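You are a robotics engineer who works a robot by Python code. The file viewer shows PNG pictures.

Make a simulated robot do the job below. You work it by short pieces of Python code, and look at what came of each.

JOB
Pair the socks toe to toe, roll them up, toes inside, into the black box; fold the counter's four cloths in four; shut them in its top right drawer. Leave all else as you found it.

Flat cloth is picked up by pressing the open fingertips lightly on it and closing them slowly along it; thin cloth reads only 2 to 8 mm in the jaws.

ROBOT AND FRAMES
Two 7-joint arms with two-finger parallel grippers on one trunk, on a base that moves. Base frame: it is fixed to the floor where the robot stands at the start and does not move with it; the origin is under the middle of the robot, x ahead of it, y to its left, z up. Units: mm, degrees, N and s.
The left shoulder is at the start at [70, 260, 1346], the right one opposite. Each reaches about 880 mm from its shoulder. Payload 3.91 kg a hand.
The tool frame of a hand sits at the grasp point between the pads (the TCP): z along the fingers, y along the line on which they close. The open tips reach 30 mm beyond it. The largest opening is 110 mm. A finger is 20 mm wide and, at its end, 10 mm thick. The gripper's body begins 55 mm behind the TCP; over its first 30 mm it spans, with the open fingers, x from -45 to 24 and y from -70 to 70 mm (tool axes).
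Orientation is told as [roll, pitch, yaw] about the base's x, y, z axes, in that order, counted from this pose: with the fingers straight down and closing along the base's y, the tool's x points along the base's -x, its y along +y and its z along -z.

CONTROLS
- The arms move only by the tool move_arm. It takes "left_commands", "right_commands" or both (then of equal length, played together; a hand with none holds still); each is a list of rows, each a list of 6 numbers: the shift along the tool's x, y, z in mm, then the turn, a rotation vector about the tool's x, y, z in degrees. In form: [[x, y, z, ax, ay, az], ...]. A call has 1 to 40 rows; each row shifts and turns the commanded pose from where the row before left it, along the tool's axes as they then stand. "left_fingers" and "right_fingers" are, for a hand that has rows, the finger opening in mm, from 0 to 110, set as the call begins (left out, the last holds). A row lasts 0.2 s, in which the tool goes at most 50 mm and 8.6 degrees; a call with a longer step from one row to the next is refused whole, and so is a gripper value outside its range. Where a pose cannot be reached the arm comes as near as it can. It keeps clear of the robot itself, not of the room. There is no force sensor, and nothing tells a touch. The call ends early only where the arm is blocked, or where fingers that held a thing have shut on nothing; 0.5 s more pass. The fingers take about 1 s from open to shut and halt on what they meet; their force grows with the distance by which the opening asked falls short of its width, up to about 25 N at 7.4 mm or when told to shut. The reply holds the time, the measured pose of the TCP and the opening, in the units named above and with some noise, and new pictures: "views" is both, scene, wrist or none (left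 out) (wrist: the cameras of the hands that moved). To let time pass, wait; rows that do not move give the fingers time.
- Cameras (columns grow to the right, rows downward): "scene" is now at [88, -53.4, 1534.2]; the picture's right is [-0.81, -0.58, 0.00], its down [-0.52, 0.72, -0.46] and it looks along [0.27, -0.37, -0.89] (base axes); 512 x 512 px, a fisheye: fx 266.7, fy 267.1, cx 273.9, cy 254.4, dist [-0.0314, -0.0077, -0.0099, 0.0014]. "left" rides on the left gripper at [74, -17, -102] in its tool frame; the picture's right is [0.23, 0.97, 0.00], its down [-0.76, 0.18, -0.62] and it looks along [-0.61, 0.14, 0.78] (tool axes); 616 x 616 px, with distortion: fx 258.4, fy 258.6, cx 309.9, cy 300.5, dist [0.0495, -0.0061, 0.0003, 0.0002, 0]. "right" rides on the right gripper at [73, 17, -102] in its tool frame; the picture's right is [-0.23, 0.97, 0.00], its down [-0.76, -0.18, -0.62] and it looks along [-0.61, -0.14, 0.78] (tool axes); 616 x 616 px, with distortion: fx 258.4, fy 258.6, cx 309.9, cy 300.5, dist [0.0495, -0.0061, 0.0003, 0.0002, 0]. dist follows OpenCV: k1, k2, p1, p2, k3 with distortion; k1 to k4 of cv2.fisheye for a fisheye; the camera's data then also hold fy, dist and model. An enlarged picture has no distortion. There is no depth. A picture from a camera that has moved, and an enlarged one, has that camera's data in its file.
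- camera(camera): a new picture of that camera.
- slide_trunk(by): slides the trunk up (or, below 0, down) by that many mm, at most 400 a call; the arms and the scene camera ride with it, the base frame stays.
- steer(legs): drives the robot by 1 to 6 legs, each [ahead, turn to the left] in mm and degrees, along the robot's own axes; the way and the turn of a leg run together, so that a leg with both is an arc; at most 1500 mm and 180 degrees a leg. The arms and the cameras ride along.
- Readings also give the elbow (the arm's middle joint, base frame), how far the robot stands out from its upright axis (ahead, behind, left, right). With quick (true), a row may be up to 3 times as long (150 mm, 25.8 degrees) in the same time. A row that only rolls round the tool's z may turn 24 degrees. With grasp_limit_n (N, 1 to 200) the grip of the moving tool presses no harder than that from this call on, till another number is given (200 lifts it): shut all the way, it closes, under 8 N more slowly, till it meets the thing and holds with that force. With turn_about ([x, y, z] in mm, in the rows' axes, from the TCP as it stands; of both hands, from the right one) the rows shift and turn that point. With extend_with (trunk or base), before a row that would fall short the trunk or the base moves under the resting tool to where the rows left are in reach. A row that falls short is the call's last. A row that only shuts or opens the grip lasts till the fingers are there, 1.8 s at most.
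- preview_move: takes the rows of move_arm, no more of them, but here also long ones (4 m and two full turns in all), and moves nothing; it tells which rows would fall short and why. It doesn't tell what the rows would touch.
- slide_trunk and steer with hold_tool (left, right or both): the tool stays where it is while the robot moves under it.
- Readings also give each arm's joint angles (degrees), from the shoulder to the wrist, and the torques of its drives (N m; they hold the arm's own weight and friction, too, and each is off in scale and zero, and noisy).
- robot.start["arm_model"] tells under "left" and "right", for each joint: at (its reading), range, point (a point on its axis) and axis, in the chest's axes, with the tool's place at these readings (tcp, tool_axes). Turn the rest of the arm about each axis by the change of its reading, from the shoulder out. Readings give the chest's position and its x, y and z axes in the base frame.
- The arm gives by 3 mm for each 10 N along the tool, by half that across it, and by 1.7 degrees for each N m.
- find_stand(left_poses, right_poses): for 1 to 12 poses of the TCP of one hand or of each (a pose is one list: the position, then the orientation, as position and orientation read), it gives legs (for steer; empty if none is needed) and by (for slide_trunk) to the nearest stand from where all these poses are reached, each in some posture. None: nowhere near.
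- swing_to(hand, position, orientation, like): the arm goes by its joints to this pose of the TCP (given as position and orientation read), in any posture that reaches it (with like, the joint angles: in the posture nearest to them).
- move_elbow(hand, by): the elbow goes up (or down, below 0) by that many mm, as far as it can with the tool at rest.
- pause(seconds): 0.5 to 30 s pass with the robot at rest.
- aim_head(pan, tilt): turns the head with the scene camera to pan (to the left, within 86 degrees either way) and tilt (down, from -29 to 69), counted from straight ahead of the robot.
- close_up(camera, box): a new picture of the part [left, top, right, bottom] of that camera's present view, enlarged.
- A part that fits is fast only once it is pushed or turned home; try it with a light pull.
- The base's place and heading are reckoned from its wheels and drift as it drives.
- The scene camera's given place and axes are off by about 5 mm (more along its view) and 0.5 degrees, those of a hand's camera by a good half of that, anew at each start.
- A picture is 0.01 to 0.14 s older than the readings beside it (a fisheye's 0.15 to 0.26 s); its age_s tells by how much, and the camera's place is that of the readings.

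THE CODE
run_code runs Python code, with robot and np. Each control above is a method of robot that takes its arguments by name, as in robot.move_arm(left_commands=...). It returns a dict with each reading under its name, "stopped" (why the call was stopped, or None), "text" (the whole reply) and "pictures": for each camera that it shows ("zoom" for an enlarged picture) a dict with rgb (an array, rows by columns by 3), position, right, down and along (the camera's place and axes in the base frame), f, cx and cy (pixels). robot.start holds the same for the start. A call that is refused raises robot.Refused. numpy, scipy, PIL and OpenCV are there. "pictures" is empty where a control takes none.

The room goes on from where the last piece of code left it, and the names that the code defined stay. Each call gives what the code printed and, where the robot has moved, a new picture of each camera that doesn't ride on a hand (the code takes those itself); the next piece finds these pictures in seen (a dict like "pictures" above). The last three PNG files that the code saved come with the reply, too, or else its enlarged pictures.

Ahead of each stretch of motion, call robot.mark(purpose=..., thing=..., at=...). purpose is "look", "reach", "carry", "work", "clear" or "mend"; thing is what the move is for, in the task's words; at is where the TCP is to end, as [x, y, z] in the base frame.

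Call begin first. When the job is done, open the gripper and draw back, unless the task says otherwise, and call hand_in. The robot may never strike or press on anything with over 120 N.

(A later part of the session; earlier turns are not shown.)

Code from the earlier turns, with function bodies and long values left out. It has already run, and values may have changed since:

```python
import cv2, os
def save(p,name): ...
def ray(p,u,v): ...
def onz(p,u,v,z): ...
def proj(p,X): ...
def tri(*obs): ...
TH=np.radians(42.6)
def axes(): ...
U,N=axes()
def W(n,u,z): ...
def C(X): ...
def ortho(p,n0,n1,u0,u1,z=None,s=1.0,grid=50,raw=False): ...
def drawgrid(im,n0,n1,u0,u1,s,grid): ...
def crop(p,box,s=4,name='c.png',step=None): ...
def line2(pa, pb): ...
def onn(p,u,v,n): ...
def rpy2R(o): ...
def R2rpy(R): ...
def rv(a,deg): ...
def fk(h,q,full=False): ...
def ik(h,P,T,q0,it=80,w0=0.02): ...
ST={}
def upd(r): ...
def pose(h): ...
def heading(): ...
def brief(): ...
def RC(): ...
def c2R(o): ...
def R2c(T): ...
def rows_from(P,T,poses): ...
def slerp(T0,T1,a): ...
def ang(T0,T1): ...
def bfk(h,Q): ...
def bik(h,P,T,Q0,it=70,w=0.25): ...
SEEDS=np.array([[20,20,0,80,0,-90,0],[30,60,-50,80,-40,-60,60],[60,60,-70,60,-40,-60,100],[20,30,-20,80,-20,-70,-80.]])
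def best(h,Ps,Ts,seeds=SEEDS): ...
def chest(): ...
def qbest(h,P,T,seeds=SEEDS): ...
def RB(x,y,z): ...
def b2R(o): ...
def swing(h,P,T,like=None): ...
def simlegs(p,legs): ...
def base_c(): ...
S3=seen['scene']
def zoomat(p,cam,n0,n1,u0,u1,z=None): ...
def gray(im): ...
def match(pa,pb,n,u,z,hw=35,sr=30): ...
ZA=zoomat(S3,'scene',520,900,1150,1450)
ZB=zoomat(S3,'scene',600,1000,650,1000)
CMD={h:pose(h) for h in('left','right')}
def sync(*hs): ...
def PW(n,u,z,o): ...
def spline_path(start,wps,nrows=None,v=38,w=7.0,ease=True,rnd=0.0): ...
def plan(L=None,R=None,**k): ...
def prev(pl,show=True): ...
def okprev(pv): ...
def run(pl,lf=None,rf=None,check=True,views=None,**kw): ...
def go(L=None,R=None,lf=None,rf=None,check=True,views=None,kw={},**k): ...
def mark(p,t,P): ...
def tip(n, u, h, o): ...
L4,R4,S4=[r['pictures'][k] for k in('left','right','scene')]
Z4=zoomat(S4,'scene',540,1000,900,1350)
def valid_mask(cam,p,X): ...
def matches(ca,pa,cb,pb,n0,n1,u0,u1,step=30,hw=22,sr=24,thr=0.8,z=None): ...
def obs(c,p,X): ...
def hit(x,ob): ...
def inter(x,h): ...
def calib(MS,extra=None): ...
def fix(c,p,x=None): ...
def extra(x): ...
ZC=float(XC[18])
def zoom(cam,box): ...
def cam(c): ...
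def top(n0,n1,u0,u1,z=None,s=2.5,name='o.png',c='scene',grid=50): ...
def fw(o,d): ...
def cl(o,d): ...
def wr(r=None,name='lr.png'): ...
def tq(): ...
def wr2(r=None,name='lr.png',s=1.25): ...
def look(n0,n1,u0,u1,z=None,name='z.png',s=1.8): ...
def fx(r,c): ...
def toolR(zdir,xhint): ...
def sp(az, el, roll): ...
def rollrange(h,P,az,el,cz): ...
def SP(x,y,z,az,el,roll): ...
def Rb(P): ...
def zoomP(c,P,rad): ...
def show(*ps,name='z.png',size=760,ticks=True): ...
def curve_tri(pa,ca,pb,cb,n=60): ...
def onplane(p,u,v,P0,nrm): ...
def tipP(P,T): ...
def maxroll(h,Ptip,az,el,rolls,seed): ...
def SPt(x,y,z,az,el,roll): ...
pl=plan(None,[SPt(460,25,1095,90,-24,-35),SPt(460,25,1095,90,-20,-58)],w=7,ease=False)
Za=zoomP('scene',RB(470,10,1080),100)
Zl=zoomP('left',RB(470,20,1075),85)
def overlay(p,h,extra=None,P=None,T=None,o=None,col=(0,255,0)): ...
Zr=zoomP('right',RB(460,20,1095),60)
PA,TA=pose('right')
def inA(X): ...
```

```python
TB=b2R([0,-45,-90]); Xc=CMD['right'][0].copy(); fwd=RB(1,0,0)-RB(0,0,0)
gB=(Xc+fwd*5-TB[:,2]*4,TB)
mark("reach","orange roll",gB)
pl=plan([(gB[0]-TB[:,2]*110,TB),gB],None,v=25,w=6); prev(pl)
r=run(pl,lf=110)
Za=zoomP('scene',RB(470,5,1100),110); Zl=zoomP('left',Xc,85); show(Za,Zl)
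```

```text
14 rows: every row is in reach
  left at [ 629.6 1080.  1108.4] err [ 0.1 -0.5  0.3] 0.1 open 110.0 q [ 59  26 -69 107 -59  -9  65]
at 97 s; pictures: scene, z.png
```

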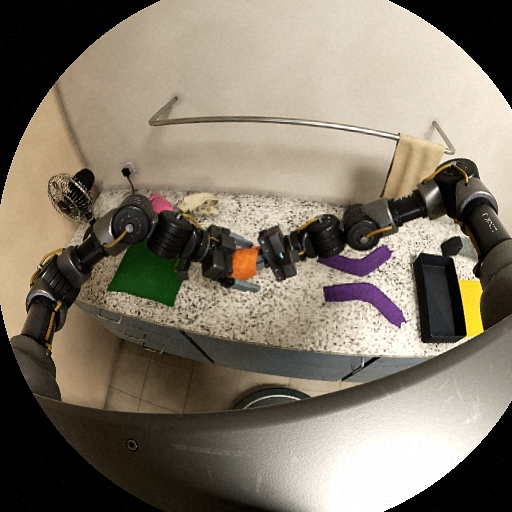

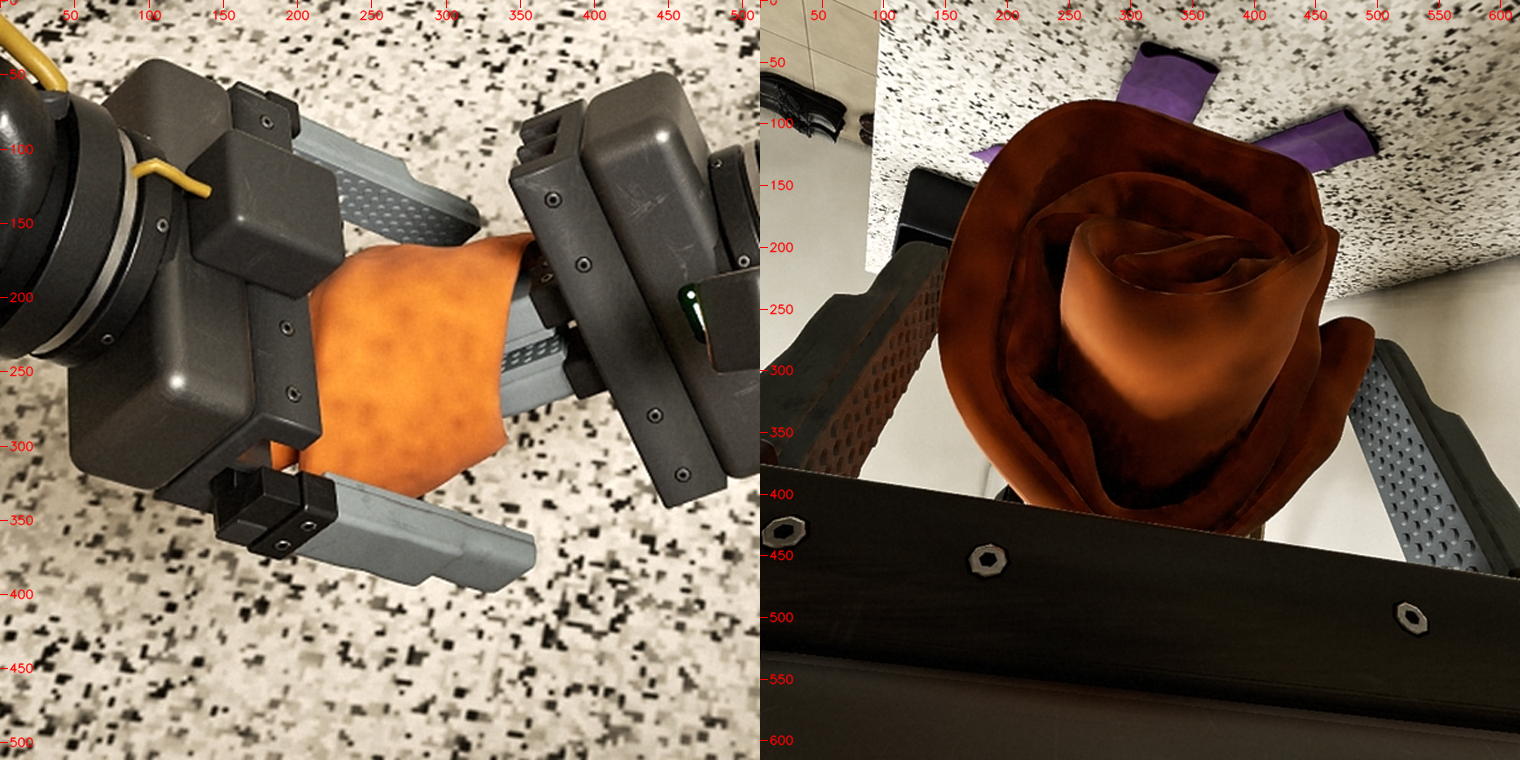

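```python
gB=(Xc+fwd*2-TB[:,2]*4,TB)
r=go(gB,None,lf=48,nrows=5,kw=dict(grasp_limit_n=2))
Za=zoomP('scene',RB(470,5,1100),100); Zl=zoomP('left',Xc,85); Zr=zoomP('right',Xc,60); show(Za,Zl,Zr,size=620)
```

```text
left at [ 626.1 1079.1 1108.2] err [-0.5 -0.4  0.1] 0.1 open 48.8 q [ 59  27 -69 108 -59 -10  65]
at 102 s; pictures: scene, z.png
```

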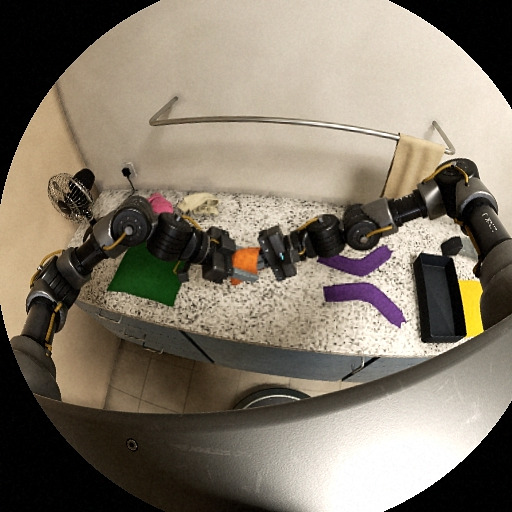

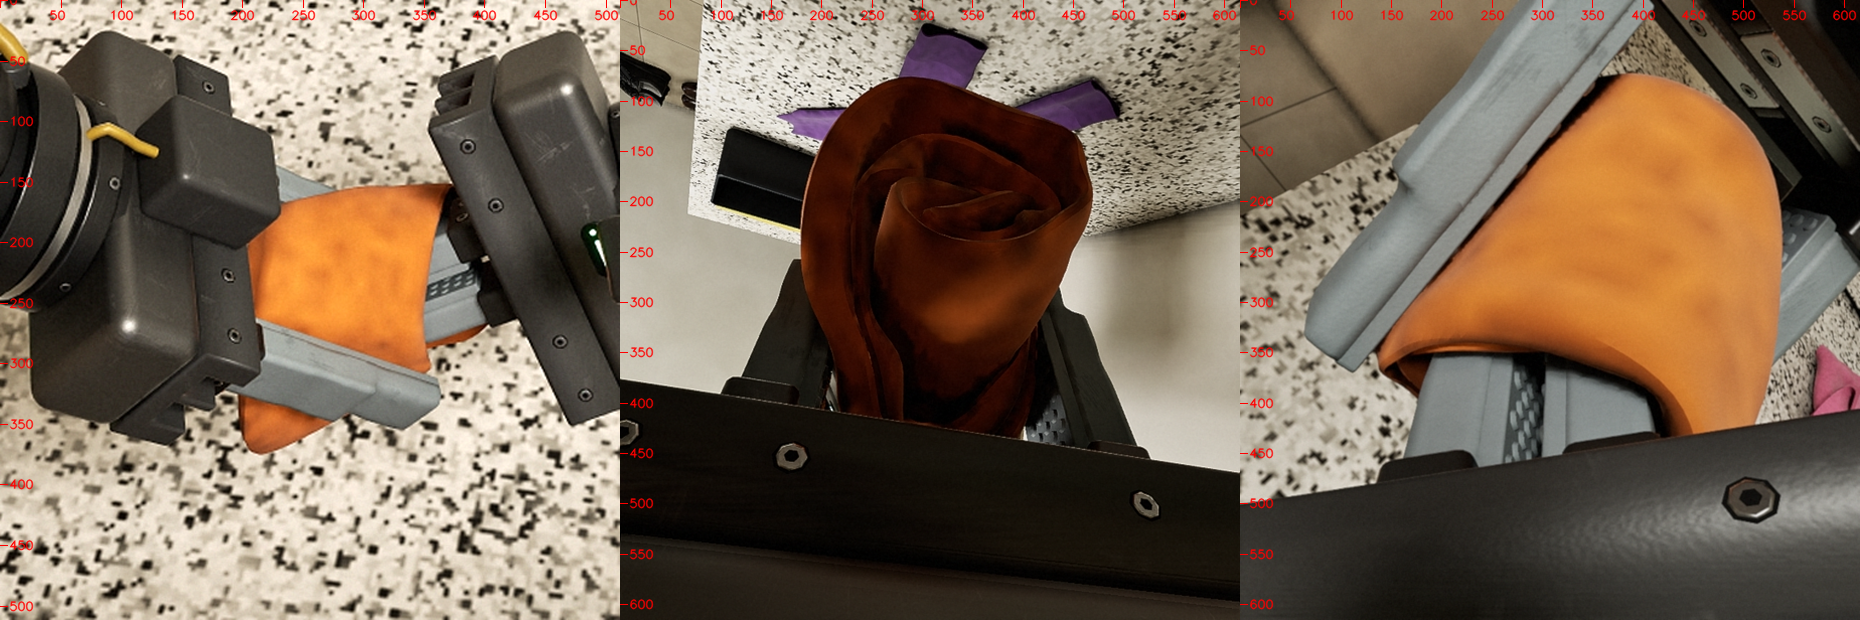

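```python
PA,TA=CMD['right']
r=go(gB,None,lf=38,nrows=2,kw=dict(grasp_limit_n=2))
r=go(None,(PA-TA[:,2]*22,TA),nrows=4)
print(ST['left_opening'])
Za=zoomP('scene',RB(470,0,1100),100); Zl=zoomP('left',Xc,85); Zr=zoomP('right',Xc,65); show(Za,Zl,Zr,size=620)
```

```text
left at [ 626.3 1079.1 1108.3] err [-0.3 -0.5  0.2] 0.2 open 48.8 q [ 59  27 -69 108 -59 -10  65]
  right at [ 631.7 1058.1 1112.9] err [-0.4  1.5  0.1] 0.3 open 3.6 q [  81   33 -126  106   12   12 -172]
48.0
at 104 s; pictures: scene, z.png
```

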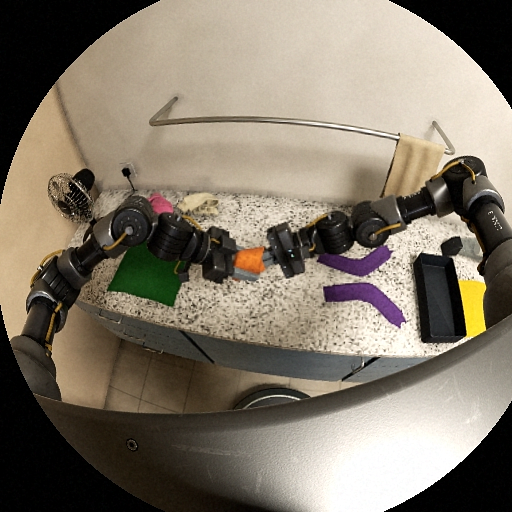

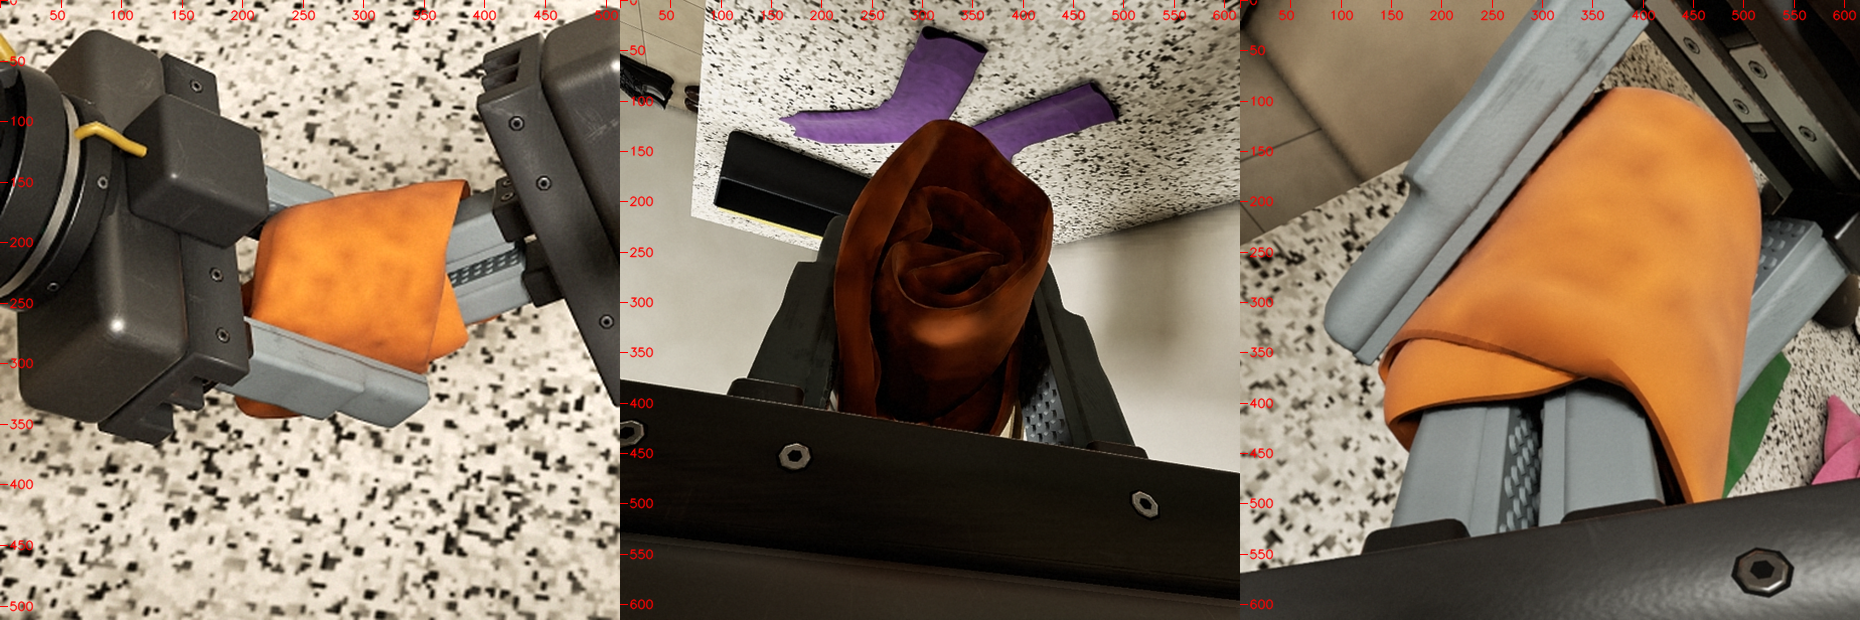

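```python
mark("clear","orange roll",PA-TA[:,2]*120)
r=go(None,CMD['right'],rf=13,nrows=1)
r=go(None,(PA-TA[:,2]*42,TA),rf=7.5,nrows=5)
print(ST['left_opening'])
Za=zoomP('scene',RB(470,-15,1100),100); Zl=zoomP('left',Xc,85); Zr=zoomP('right',Xc,65); show(Za,Zl,Zr,size=620)
```

```text
right at [ 632.6 1057.7 1113.8] err [0.4 1.1 1. ] 0.2 open 10.8 q [  81   33 -126  106   12   12 -172]
  right at [ 638.3 1039.7 1119.9] err [0.1 0.8 0.3] 0.3 open 6.8 q [  83   35 -128  108   13   13 -172]
42.0
at 107 s; pictures: scene, z.png
```

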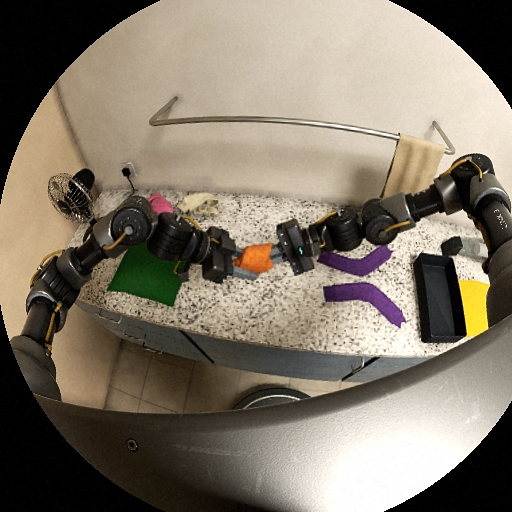

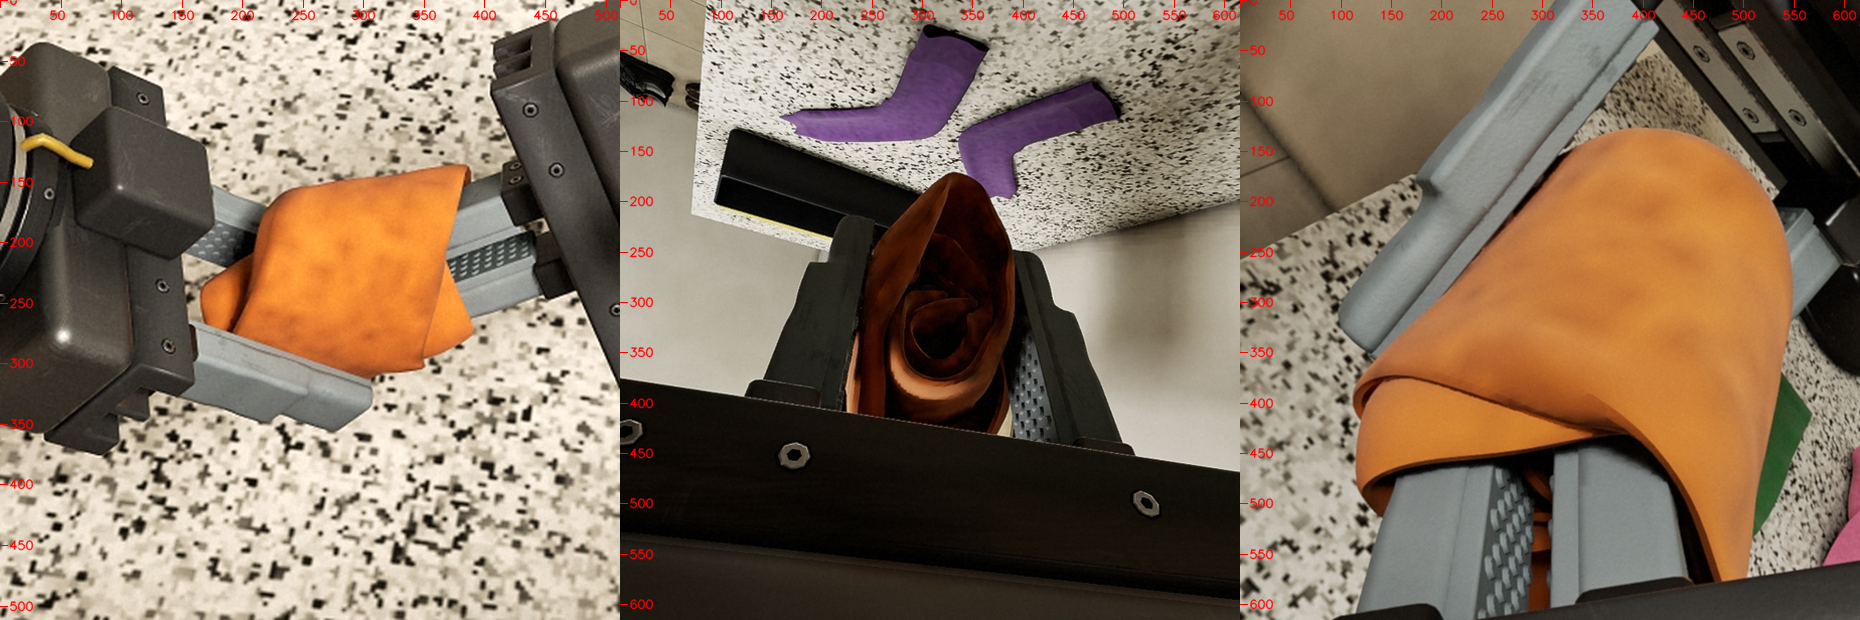

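```python
mark("work","orange roll",gB)
r=go(gB,None,lf=5,nrows=4,kw=dict(grasp_limit_n=12))
Za=zoomP('scene',RB(470,-15,1100),100); Zl=zoomP('left',Xc,85); Zr=zoomP('right',Xc,65); show(Za,Zl,Zr,size=620)
```

```text
left at [ 625.4 1078.5 1108.1] err [-1.2 -1.   0. ] 0.2 open 35.2 q [ 59  27 -69 108 -59 -10  65]
at 109 s; pictures: scene, z.png
```

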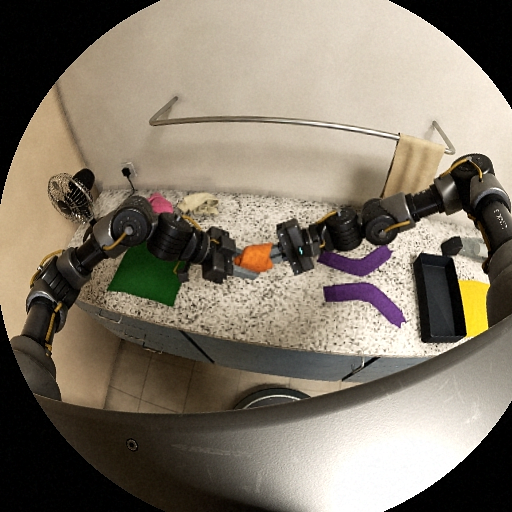

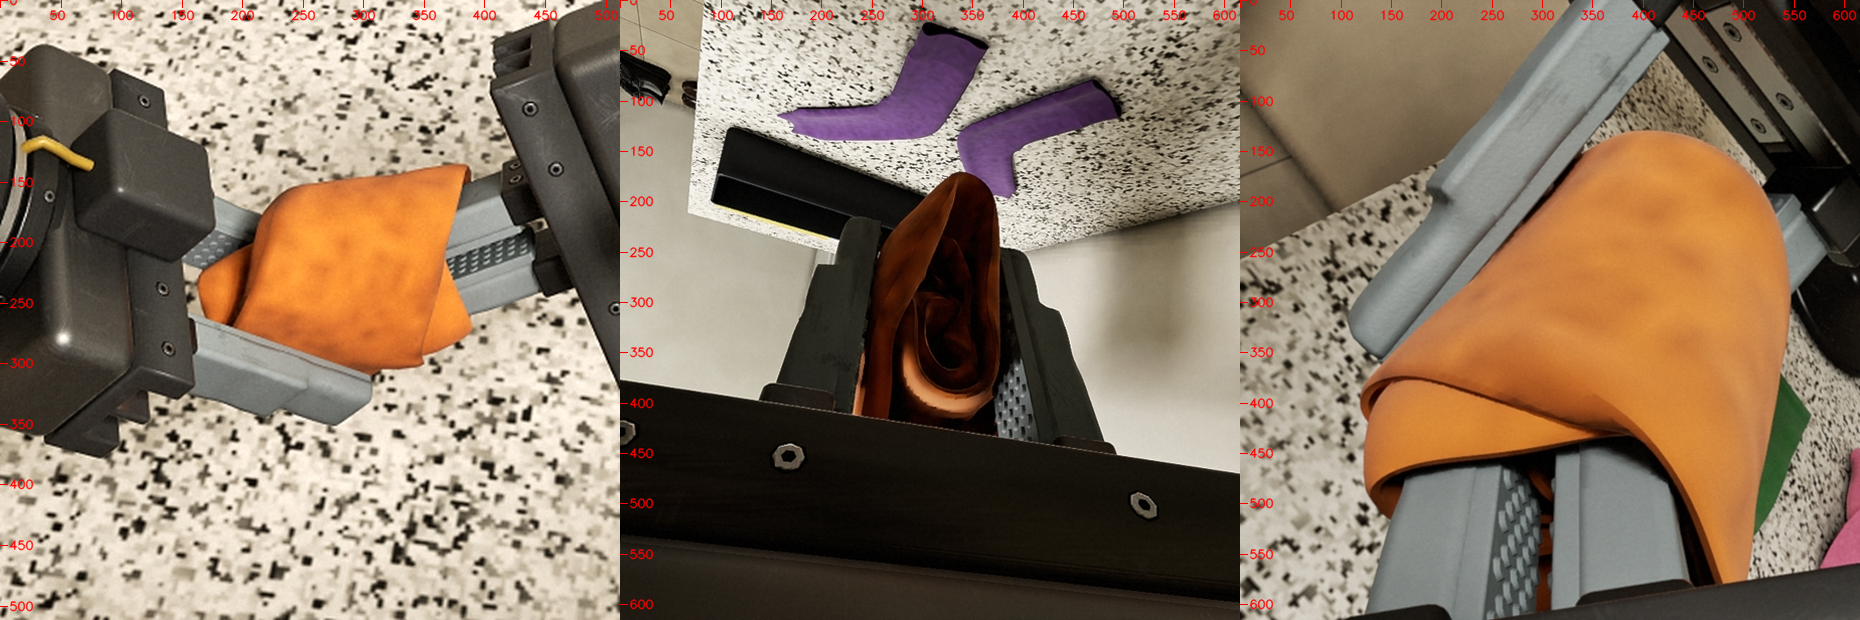

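```python
mark("clear","orange roll",PA-TA[:,2]*120)
r=go(None,(PA-TA[:,2]*52,TA),nrows=4)
print(ST['left_opening'])
Za=zoomP('scene',RB(470,-25,1100),100); Zl=zoomP('left',Xc,85); Zr=zoomP('right',Xc,65); show(Za,Zl,Zr,size=620)
```

```text
right at [ 640.6 1030.1 1123.6] err [-0.6  0.1  0.6] 0.3 open 7.2 q [  84   37 -129  109   13   14 -173]
18.0
at 112 s; pictures: scene, z.png
```

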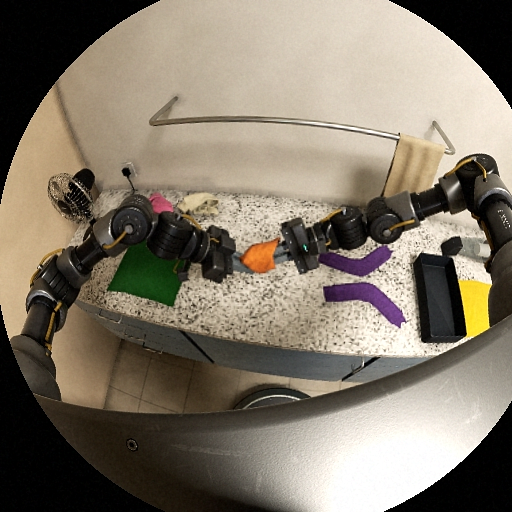

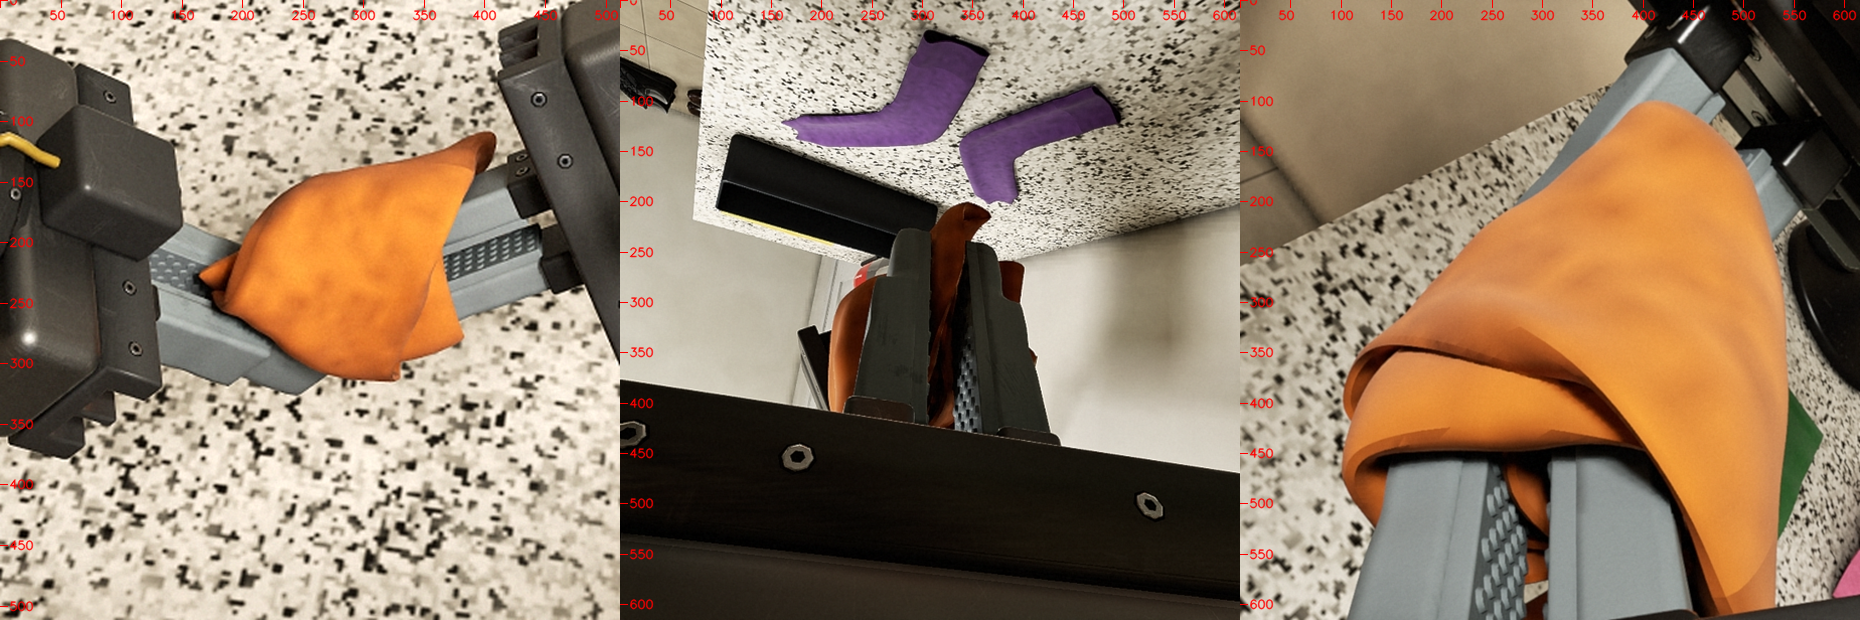

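```python
TA2=TA@rv([0,0,1],6)
r=go(None,(PA-TA[:,2]*80,TA2),nrows=6)
print(ST['left_opening'])
Za=zoomP('scene',RB(470,-45,1105),110); Zr=zoomP('right',RB(460,-40,1115),60); show(Za,Zr)
```

```text
right at [ 649.2 1005.7 1132.7] err [-0.4  0.7  0.1] 0.2 open 7.2 q [  85   41 -129  110   11   17 -167]
8.0
at 114 s; pictures: scene, z.png
```

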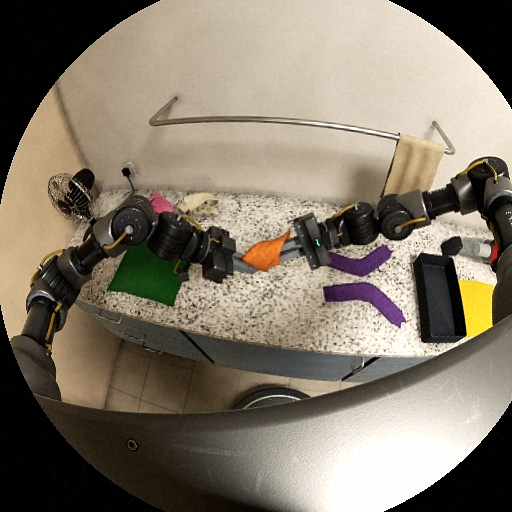

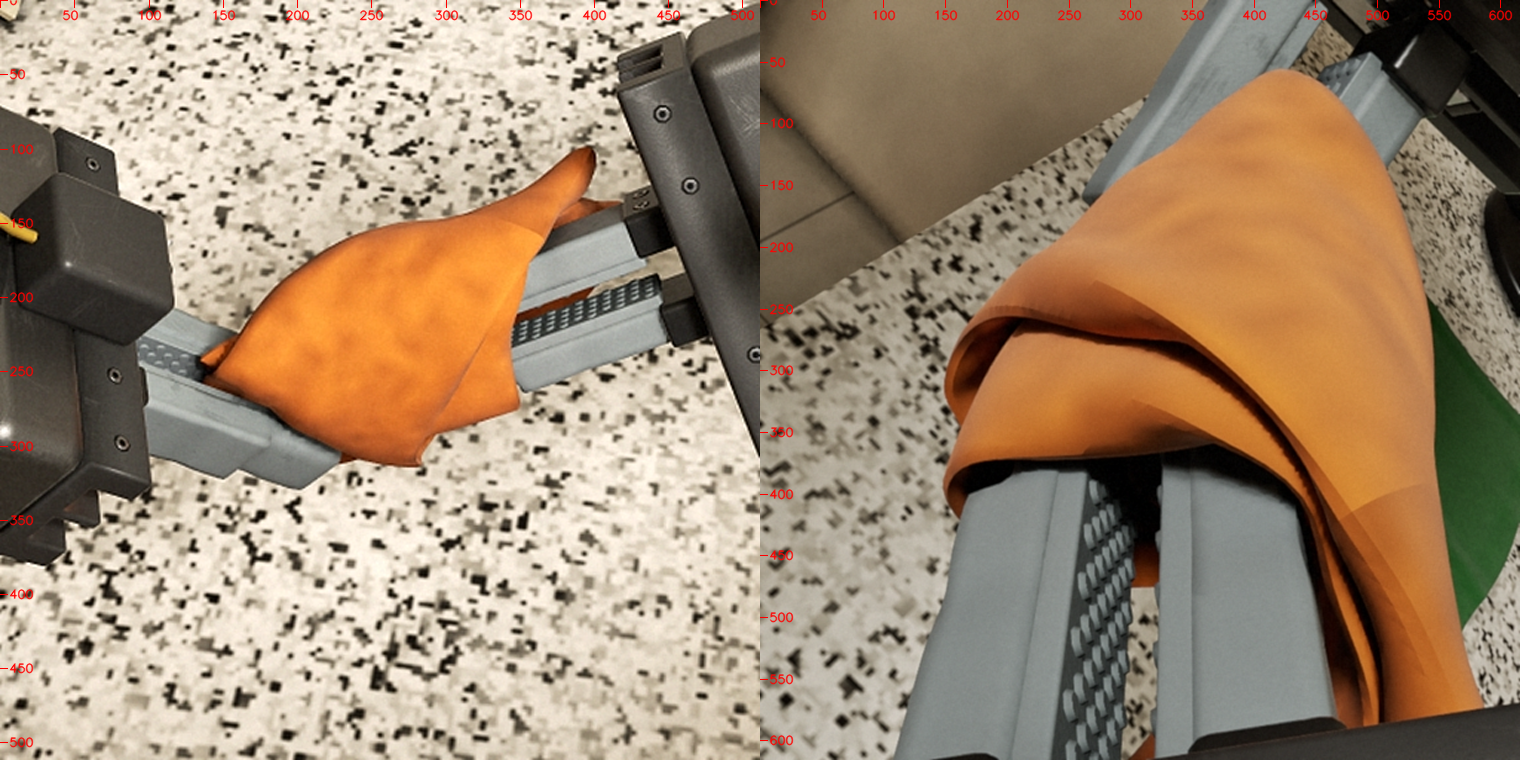

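```python
r=go(gB,None,lf=0,nrows=1,kw=dict(grasp_limit_n=25))
TA3=TA@rv([0,0,1],16)
r=go(None,(PA-TA[:,2]*98,TA3),nrows=5)
print(ST['left_opening'])
Za=zoomP('scene',RB(470,-55,1105),110); Zr=zoomP('right',RB(460,-45,1115),60); Zl=zoomP('left',Xc,70); show(Za,Zr,Zl,size=620)
```

```text
left at [ 627.3 1078.8 1108.9] err [ 0.7 -0.7  0.8] 0.2 open 7.2 q [ 59  26 -69 107 -60 -10  65]
  right at [ 654.4  988.8 1139. ] err [-0.6 -0.2  0.2] 0.2 open 7.2 q [  87   43 -129  111   11   19 -158]
7.2
at 116 s; pictures: scene, z.png
```

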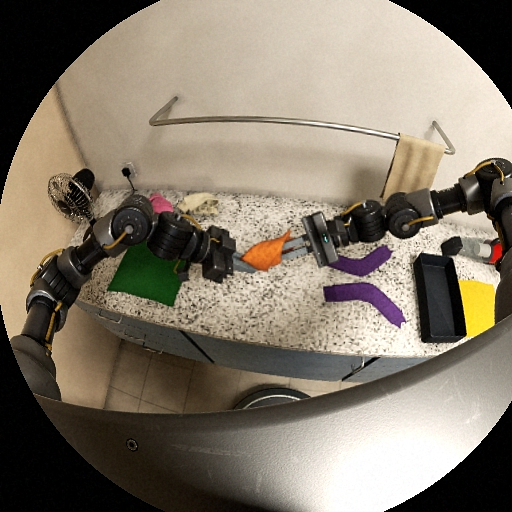

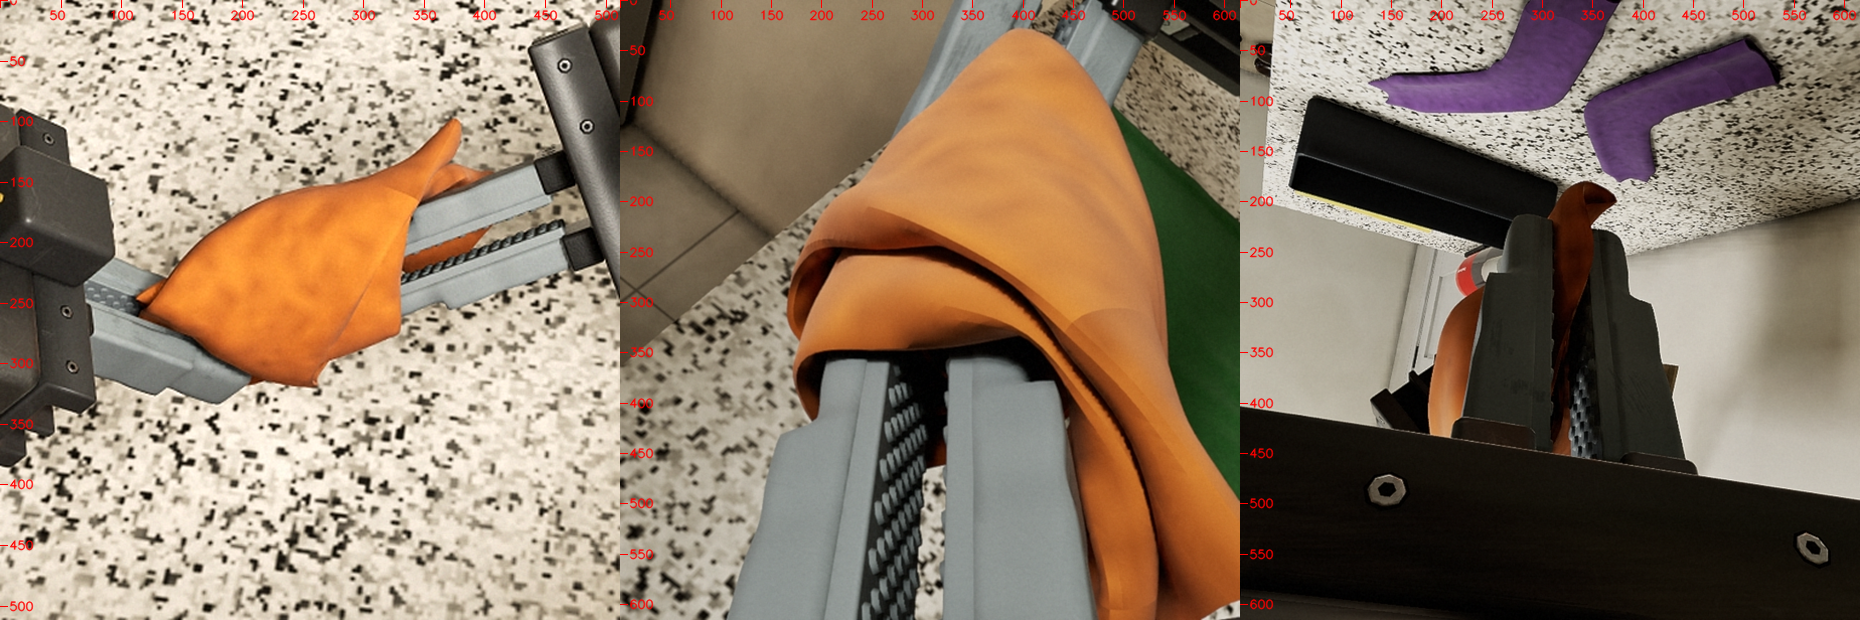

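```python
r=go(None,(PA-TA[:,2]*150,TA@rv([0,0,1],40)),v=14,w=5)
Za=zoomP('scene',RB(470,-45,1105),100); Zr=zoomP('right',RB(460,-55,1110),60); Zl=zoomP('left',Xc,70); show(Za,Zr,Zl,size=620)
```

```text
right at [ 670.5  943.1 1157.5] err [-0.1  0.4  0.9] 0.1 open 7.2 q [  87   52 -124  112    3   25 -136]
at 120 s; pictures: scene, z.png
```

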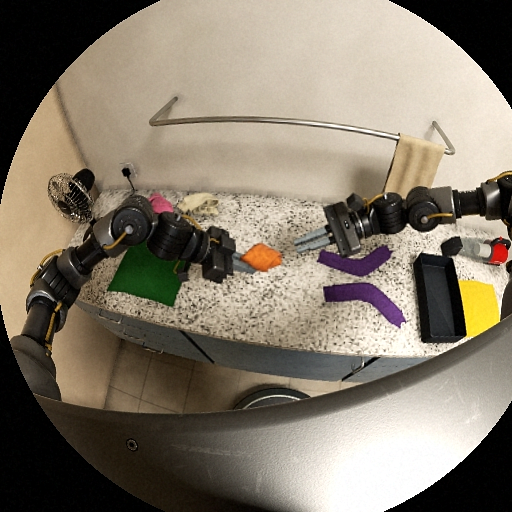

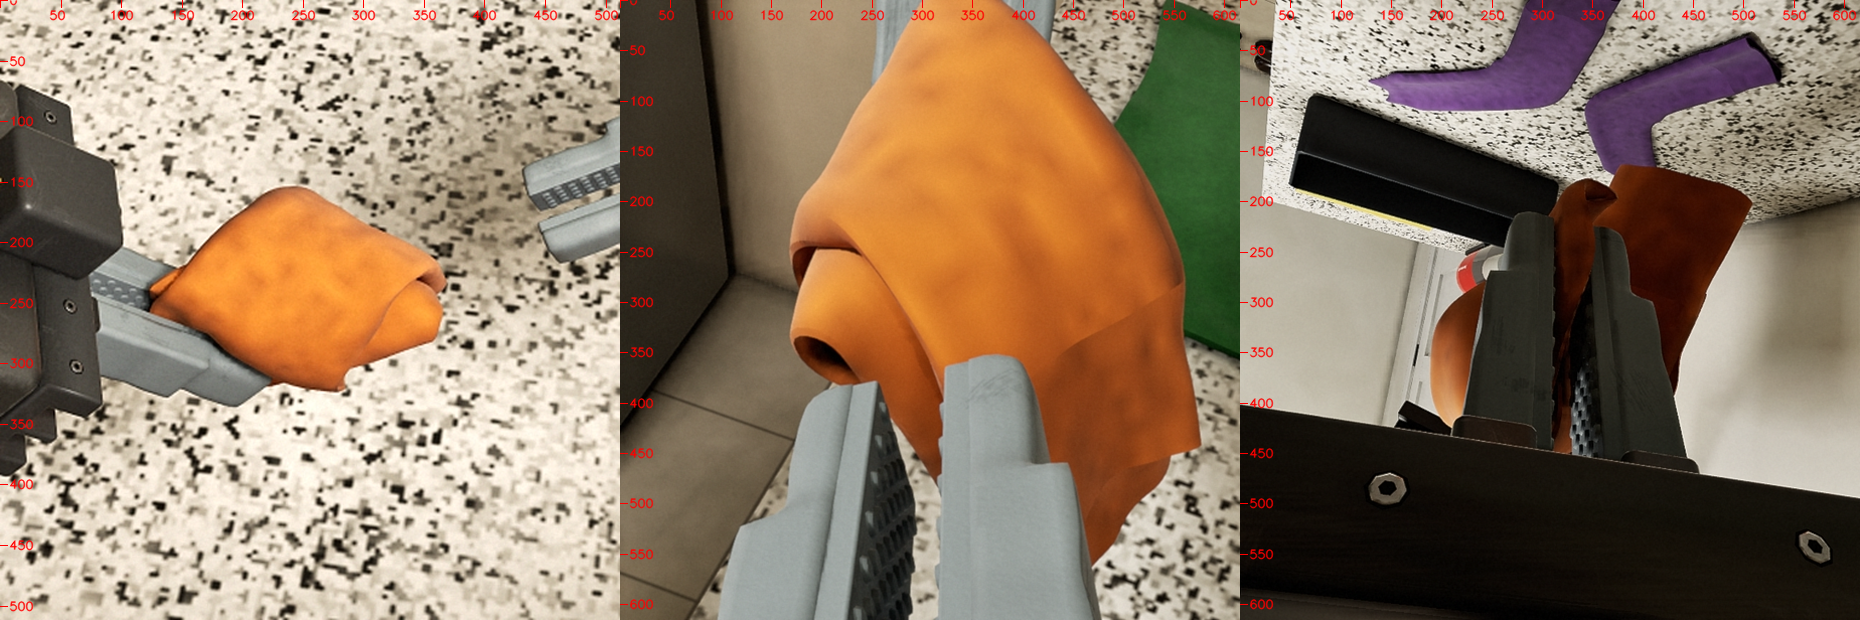

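```python
Zr2=zoomP('right',RB(480,-70,1090),80); show(Zr2,Zl)
for a,b in [((577,443),(510,200))]:
    X,e=tri((Zr,*a),(Zl,*b)); print(Rb(X),e)
X,e=tri((Zr,172,335),(Za,364,280)); print('nose',Rb(X),e)
X,e=tri((Zr,171,258),(Za,283,323)); print('outer edge',Rb(X),e)
print('B tips',Rb(CMD['left'][0]+30*CMD['left'][1][:,2]))
```

```text
[ 525.8  -38.5 1055.7] [3.2, 3.2]
nose [ 438.   -80.4 1126.4] [1.1, 1.1]
outer edge [ 433.2  -47.9 1113.4] [0.5, 0.5]
B tips [ 462.   -21.6 1086.9]
at 120 s; pictures: z.png
```

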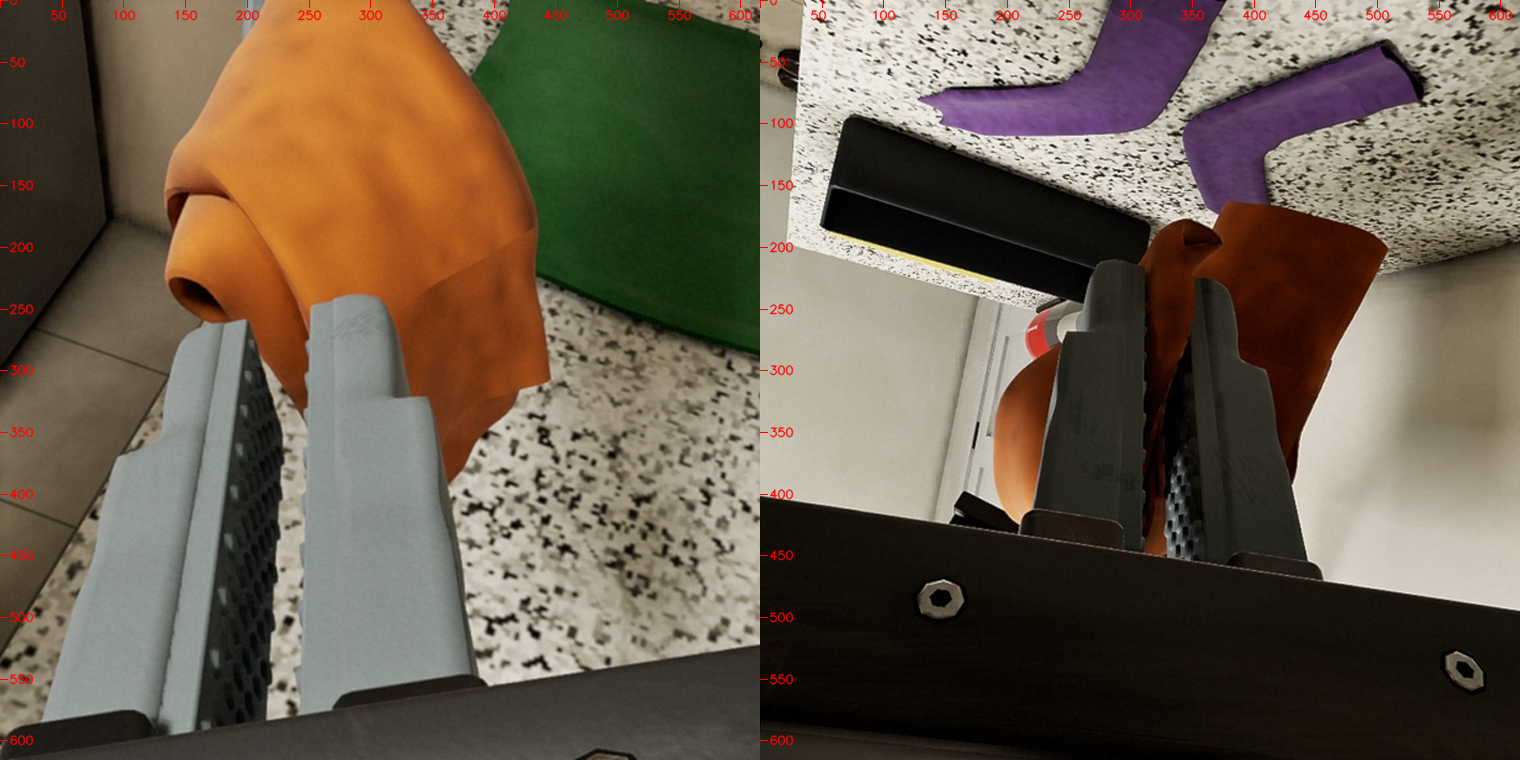

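```python
def virt(n,u,hd,cz):
    return W(n,u,cz), RC()@rv([0,0,1],hd)
def qv(h,PT,n,u,hd,cz,seeds=SEEDS):
    c,A=virt(n,u,hd,cz); Ps=np.array([A.T@(p[0]-c) for p in PT]); Ts=np.array([A.T@p[1] for p in PT]); Q,mg,pts=best(h,Ps,Ts,seeds); return Q,mg
def lean(T,axis_nu,deg): return rv(N*axis_nu[0]+U*axis_nu[1],deg)@T
T1=c2R([0,-22,-90]); T2=lean(T1,(0,1),-35)
PT=[tipP(W(690,490,ZC+130),T1),tipP(W(690,490,ZC+55),T1),tipP(W(725,460,ZC+22),T1),tipP(W(720,460,ZC+18),T2)]
print(C(T2[:,2]))
for hd in(-35,-45,-55,-65):
    for cz in(1426,1366): print(hd,cz,qv('left',PT,188.6,932.6,hd,cz)[1])
```

```text
[ 0.5 -0.4 -0.8]
-35 1426 [ 9.9  0.7 -1.  -1. ]
-35 1366 [13.5  8.9 -1.  -1. ]
-45 1426 [23.1 24.5 -1.  13.3]
-45 1366 [19.5 24.5 15.6 22.3]
-55 1426 [22.8 30.2 26.5 32.4]
-55 1366 [19.5 23.8 28.9 37.3]
-65 1426 [23.4 30.2 35.7 46.8]
-65 1366 [19.7 24.5 29.6 46.4]
at 120 s; pictures: none, as the robot has not moved
```

```python
mark("carry","orange roll",W(722,460,ZC+45))
upd(robot.steer(legs=[[0,-73]])); sync()
upd(robot.aim_head(pan=25,tilt=52)); brief()
Z=top(480,1000,250,950,ZC,1.6)
```

```text
t 137.7 stop None base [195.  929.9] -54.1 chest z 1425.9 out [530.0, 280.0, 480.0, 620.0]
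left nuz [ 462.3  559.7 1108.4] rpy [   0.1  -44.8 -143.9] open 5.6 q [ 59.   26.6 -69.2 107.4 -59.6  -9.9  65.2] elb [ 738.8  864.  1255. ]
right nuz [ 345.   477.5 1157.1] rpy [  40.4   63.2 -100.4] open 7.2 q [  86.7   51.9 -123.9  111.5    3.    25.1 -136. ] elb [ -57.9  352.1 1394. ]
at 138 s; pictures: scene, o.png
```

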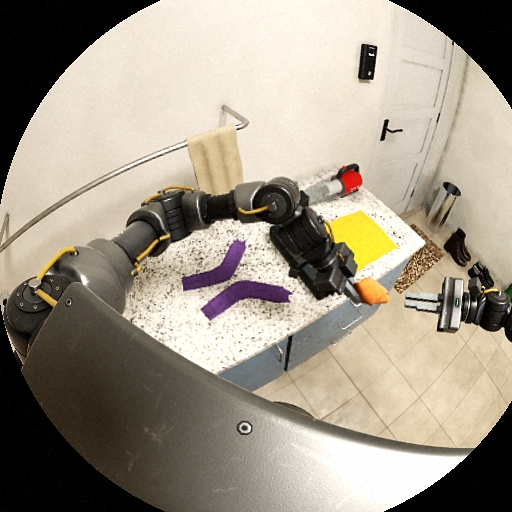

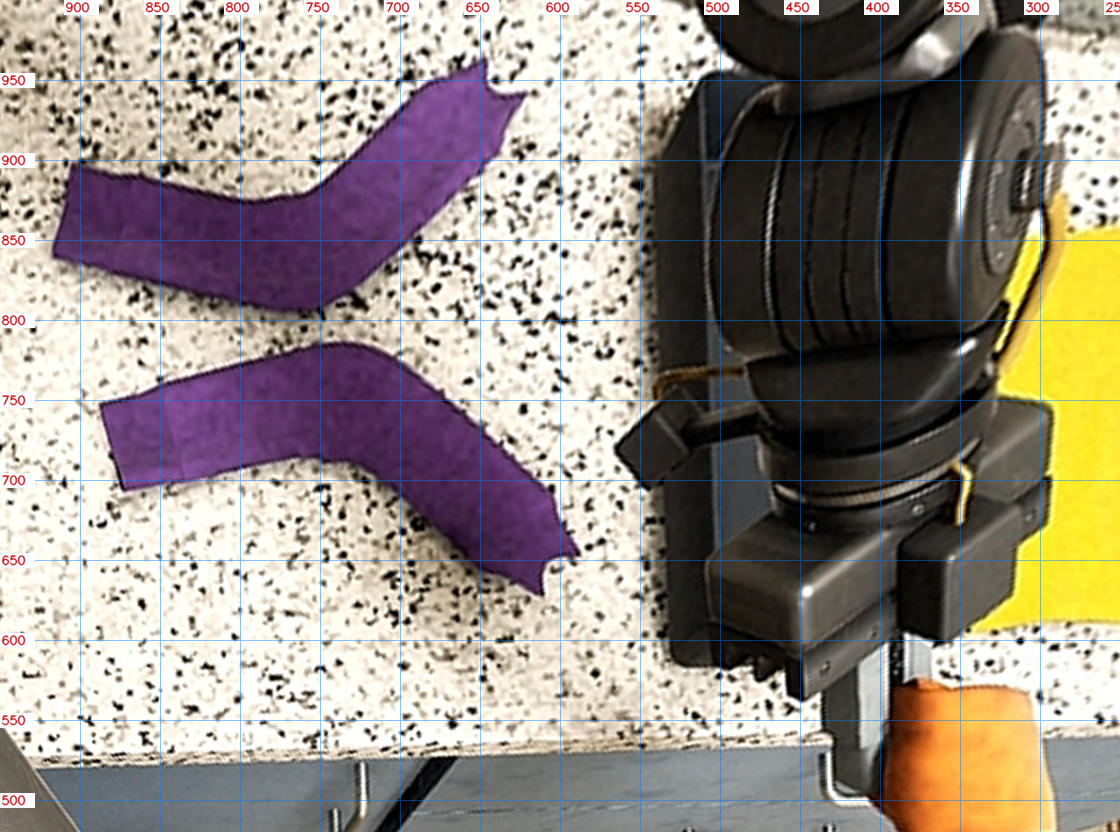

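```python
MAPB=(480,1160,-100,2000)
REF=ortho(fix('scene',S3),*MAPB,ZC,1,raw=True)
for zz in (ZA,ZB,Z4):
    im=ortho(fix('scene',zz),*MAPB,ZC,1,raw=True); m=cv2.erode((im.max(2)>0).astype(np.uint8),np.ones((9,9)))>0
    if zz is Z4: m[:1160-860]=False
    REF[m]=im[m]
O=np.zeros(3)
def W(n,u,z): return O+N*n+U*u+np.array([0,0,z])
def Cv(X): X=np.asarray(X,float); return np.array([X@N,X@U,X[2]])
def C(X): return Cv(np.asarray(X,float)-O)
def onn(p,u,v,n):
    o,d=ray(p,u,v); return C(o+d*(n-(o-O)@N)/(d@N))
def ortho(p,n0,n1,u0,u1,z=None,s=1.0,grid=50,raw=False):
    z=ZC if z is None else z
    uu,nn=np.meshgrid(np.arange(u1,u0,-1/s),np.arange(n1,n0,-1/s))
    X=O+nn[...,None]*N+uu[...,None]*U+np.array([0,0,z])
    q=np.nan_to_num(proj(p,X),nan=-10).astype(np.float32)
    im=cv2.remap(p['rgb'],q[...,0],q[...,1],cv2.INTER_CUBIC)
    return im if raw else drawgrid(im,n0,n1,u0,u1,s,grid)
def hp(im):
    a=cv2.GaussianBlur(gray(im),(0,0),2.2); return a-cv2.GaussianBlur(a,(0,0),9)
def register(p,sr=60,hw=35,apply=True):
    global TH,O,U,N
    A=ortho(p,*MAPB,ZC,1,raw=True); a=hp(A); b=hp(REF); sa=A.max(2).astype(int)-A.min(2); src=[];dst=[]
    bp=np.pad(b,sr)
    for y in range(hw,a.shape[0]-hw-40,30):
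        for x in range(hw,a.shape[1]-hw,30):
            P=A[y-hw:y+hw,x-hw:x+hw]
            if (sa[y-hw:y+hw,x-hw:x+hw]>60).mean()>.03 or P.mean()<130 or (P.max(2)==0).any(): continue
            t=a[y-hw:y+hw,x-hw:x+hw]
            if t.std()<5: continue
            M=cv2.matchTemplate(bp[y-hw:y+hw+2*sr,x-hw:x+hw+2*sr],t,cv2.TM_CCOEFF_NORMED); _,mx,_,(X,Y)=cv2.minMaxLoc(M)
            if mx>0.6 and mx<0.9999: src.append((MAPB[1]-y,MAPB[3]-x)); dst.append((MAPB[1]-y-(Y-sr),MAPB[3]-x-(X-sr)))
    src=np.array(src,np.float32);dst=np.array(dst,np.float32)
    M,inl=cv2.estimateAffinePartial2D(src,dst,ransacReprojThreshold=3); inl=inl[:,0]>0; s,d=src[inl].astype(float),dst[inl].astype(float)
    sc,dc=s.mean(0),d.mean(0); H=(s-sc).T@(d-dc); th=np.arctan2(H[0,1]-H[1,0],H[0,0]+H[1,1])
    print('matches',len(src),'inliers',inl.sum(),'turn',round(np.degrees(th),2),'shift',dc-sc,'at',sc,'scale',round(np.hypot(M[0,0],M[1,0]),4))
    if apply:
        Pw=W(*sc,0); TH=TH-th; U,N=axes(); O=Pw-N*dc[0]-U*dc[1]
import inspect
def run(pl,lf=None,rf=None,check=True,views=None,quiet=False,**kw):
    if check:
        pv=prev(pl,False)
        if not okprev(pv): raise RuntimeError(pv['text'])
    a={h+'_commands':rows_from(*CMD[h],p) for h,p in pl.items()}
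    if lf is not None: a['left_fingers']=float(lf)
    if rf is not None: a['right_fingers']=float(rf)
    if views: a['views']=views
    r=upd(robot.move_arm(**a,**kw))
    for h,p in pl.items():
        CMD[h]=p[-1]; P,T=pose(h); e=Cv(P-CMD[h][0]); ea=ang(T,CMD[h][1])
        print(' ',h,'tips',C(P+30*T[:,2])-[0,0,ZC],'err',e,round(ea,1),'open',ST[h+'_opening'],'q',np.array(ST[h+'_joint angles']).round().astype(int))
    if r['stopped']: print('STOPPED',r['stopped']); sync(*pl.keys()); raise RuntimeError('stopped')
    return r
register(cam('scene')); print(base_c())
Pt=pose('left')[0]+30*pose('left')[1][:,2]
Za=zoomP('scene',RB(470,-45,1105),100); Zr=zoomP('right',RB(460,-55,1110),65); Zl=zoomP('left',Pt,70); show(Za,Zr,Zl,size=620)
save(ortho(fix('scene',S4),500,1000,250,700,ZC,1.8),'o.png')
```

```text
matches 149 inliers 117 turn -2.01 shift [ -8.4 -22.2] at [802.7 847.6] scale 0.9974
[189.9 929.  -56.1]
at 138 s; pictures: z.png, o.png
```

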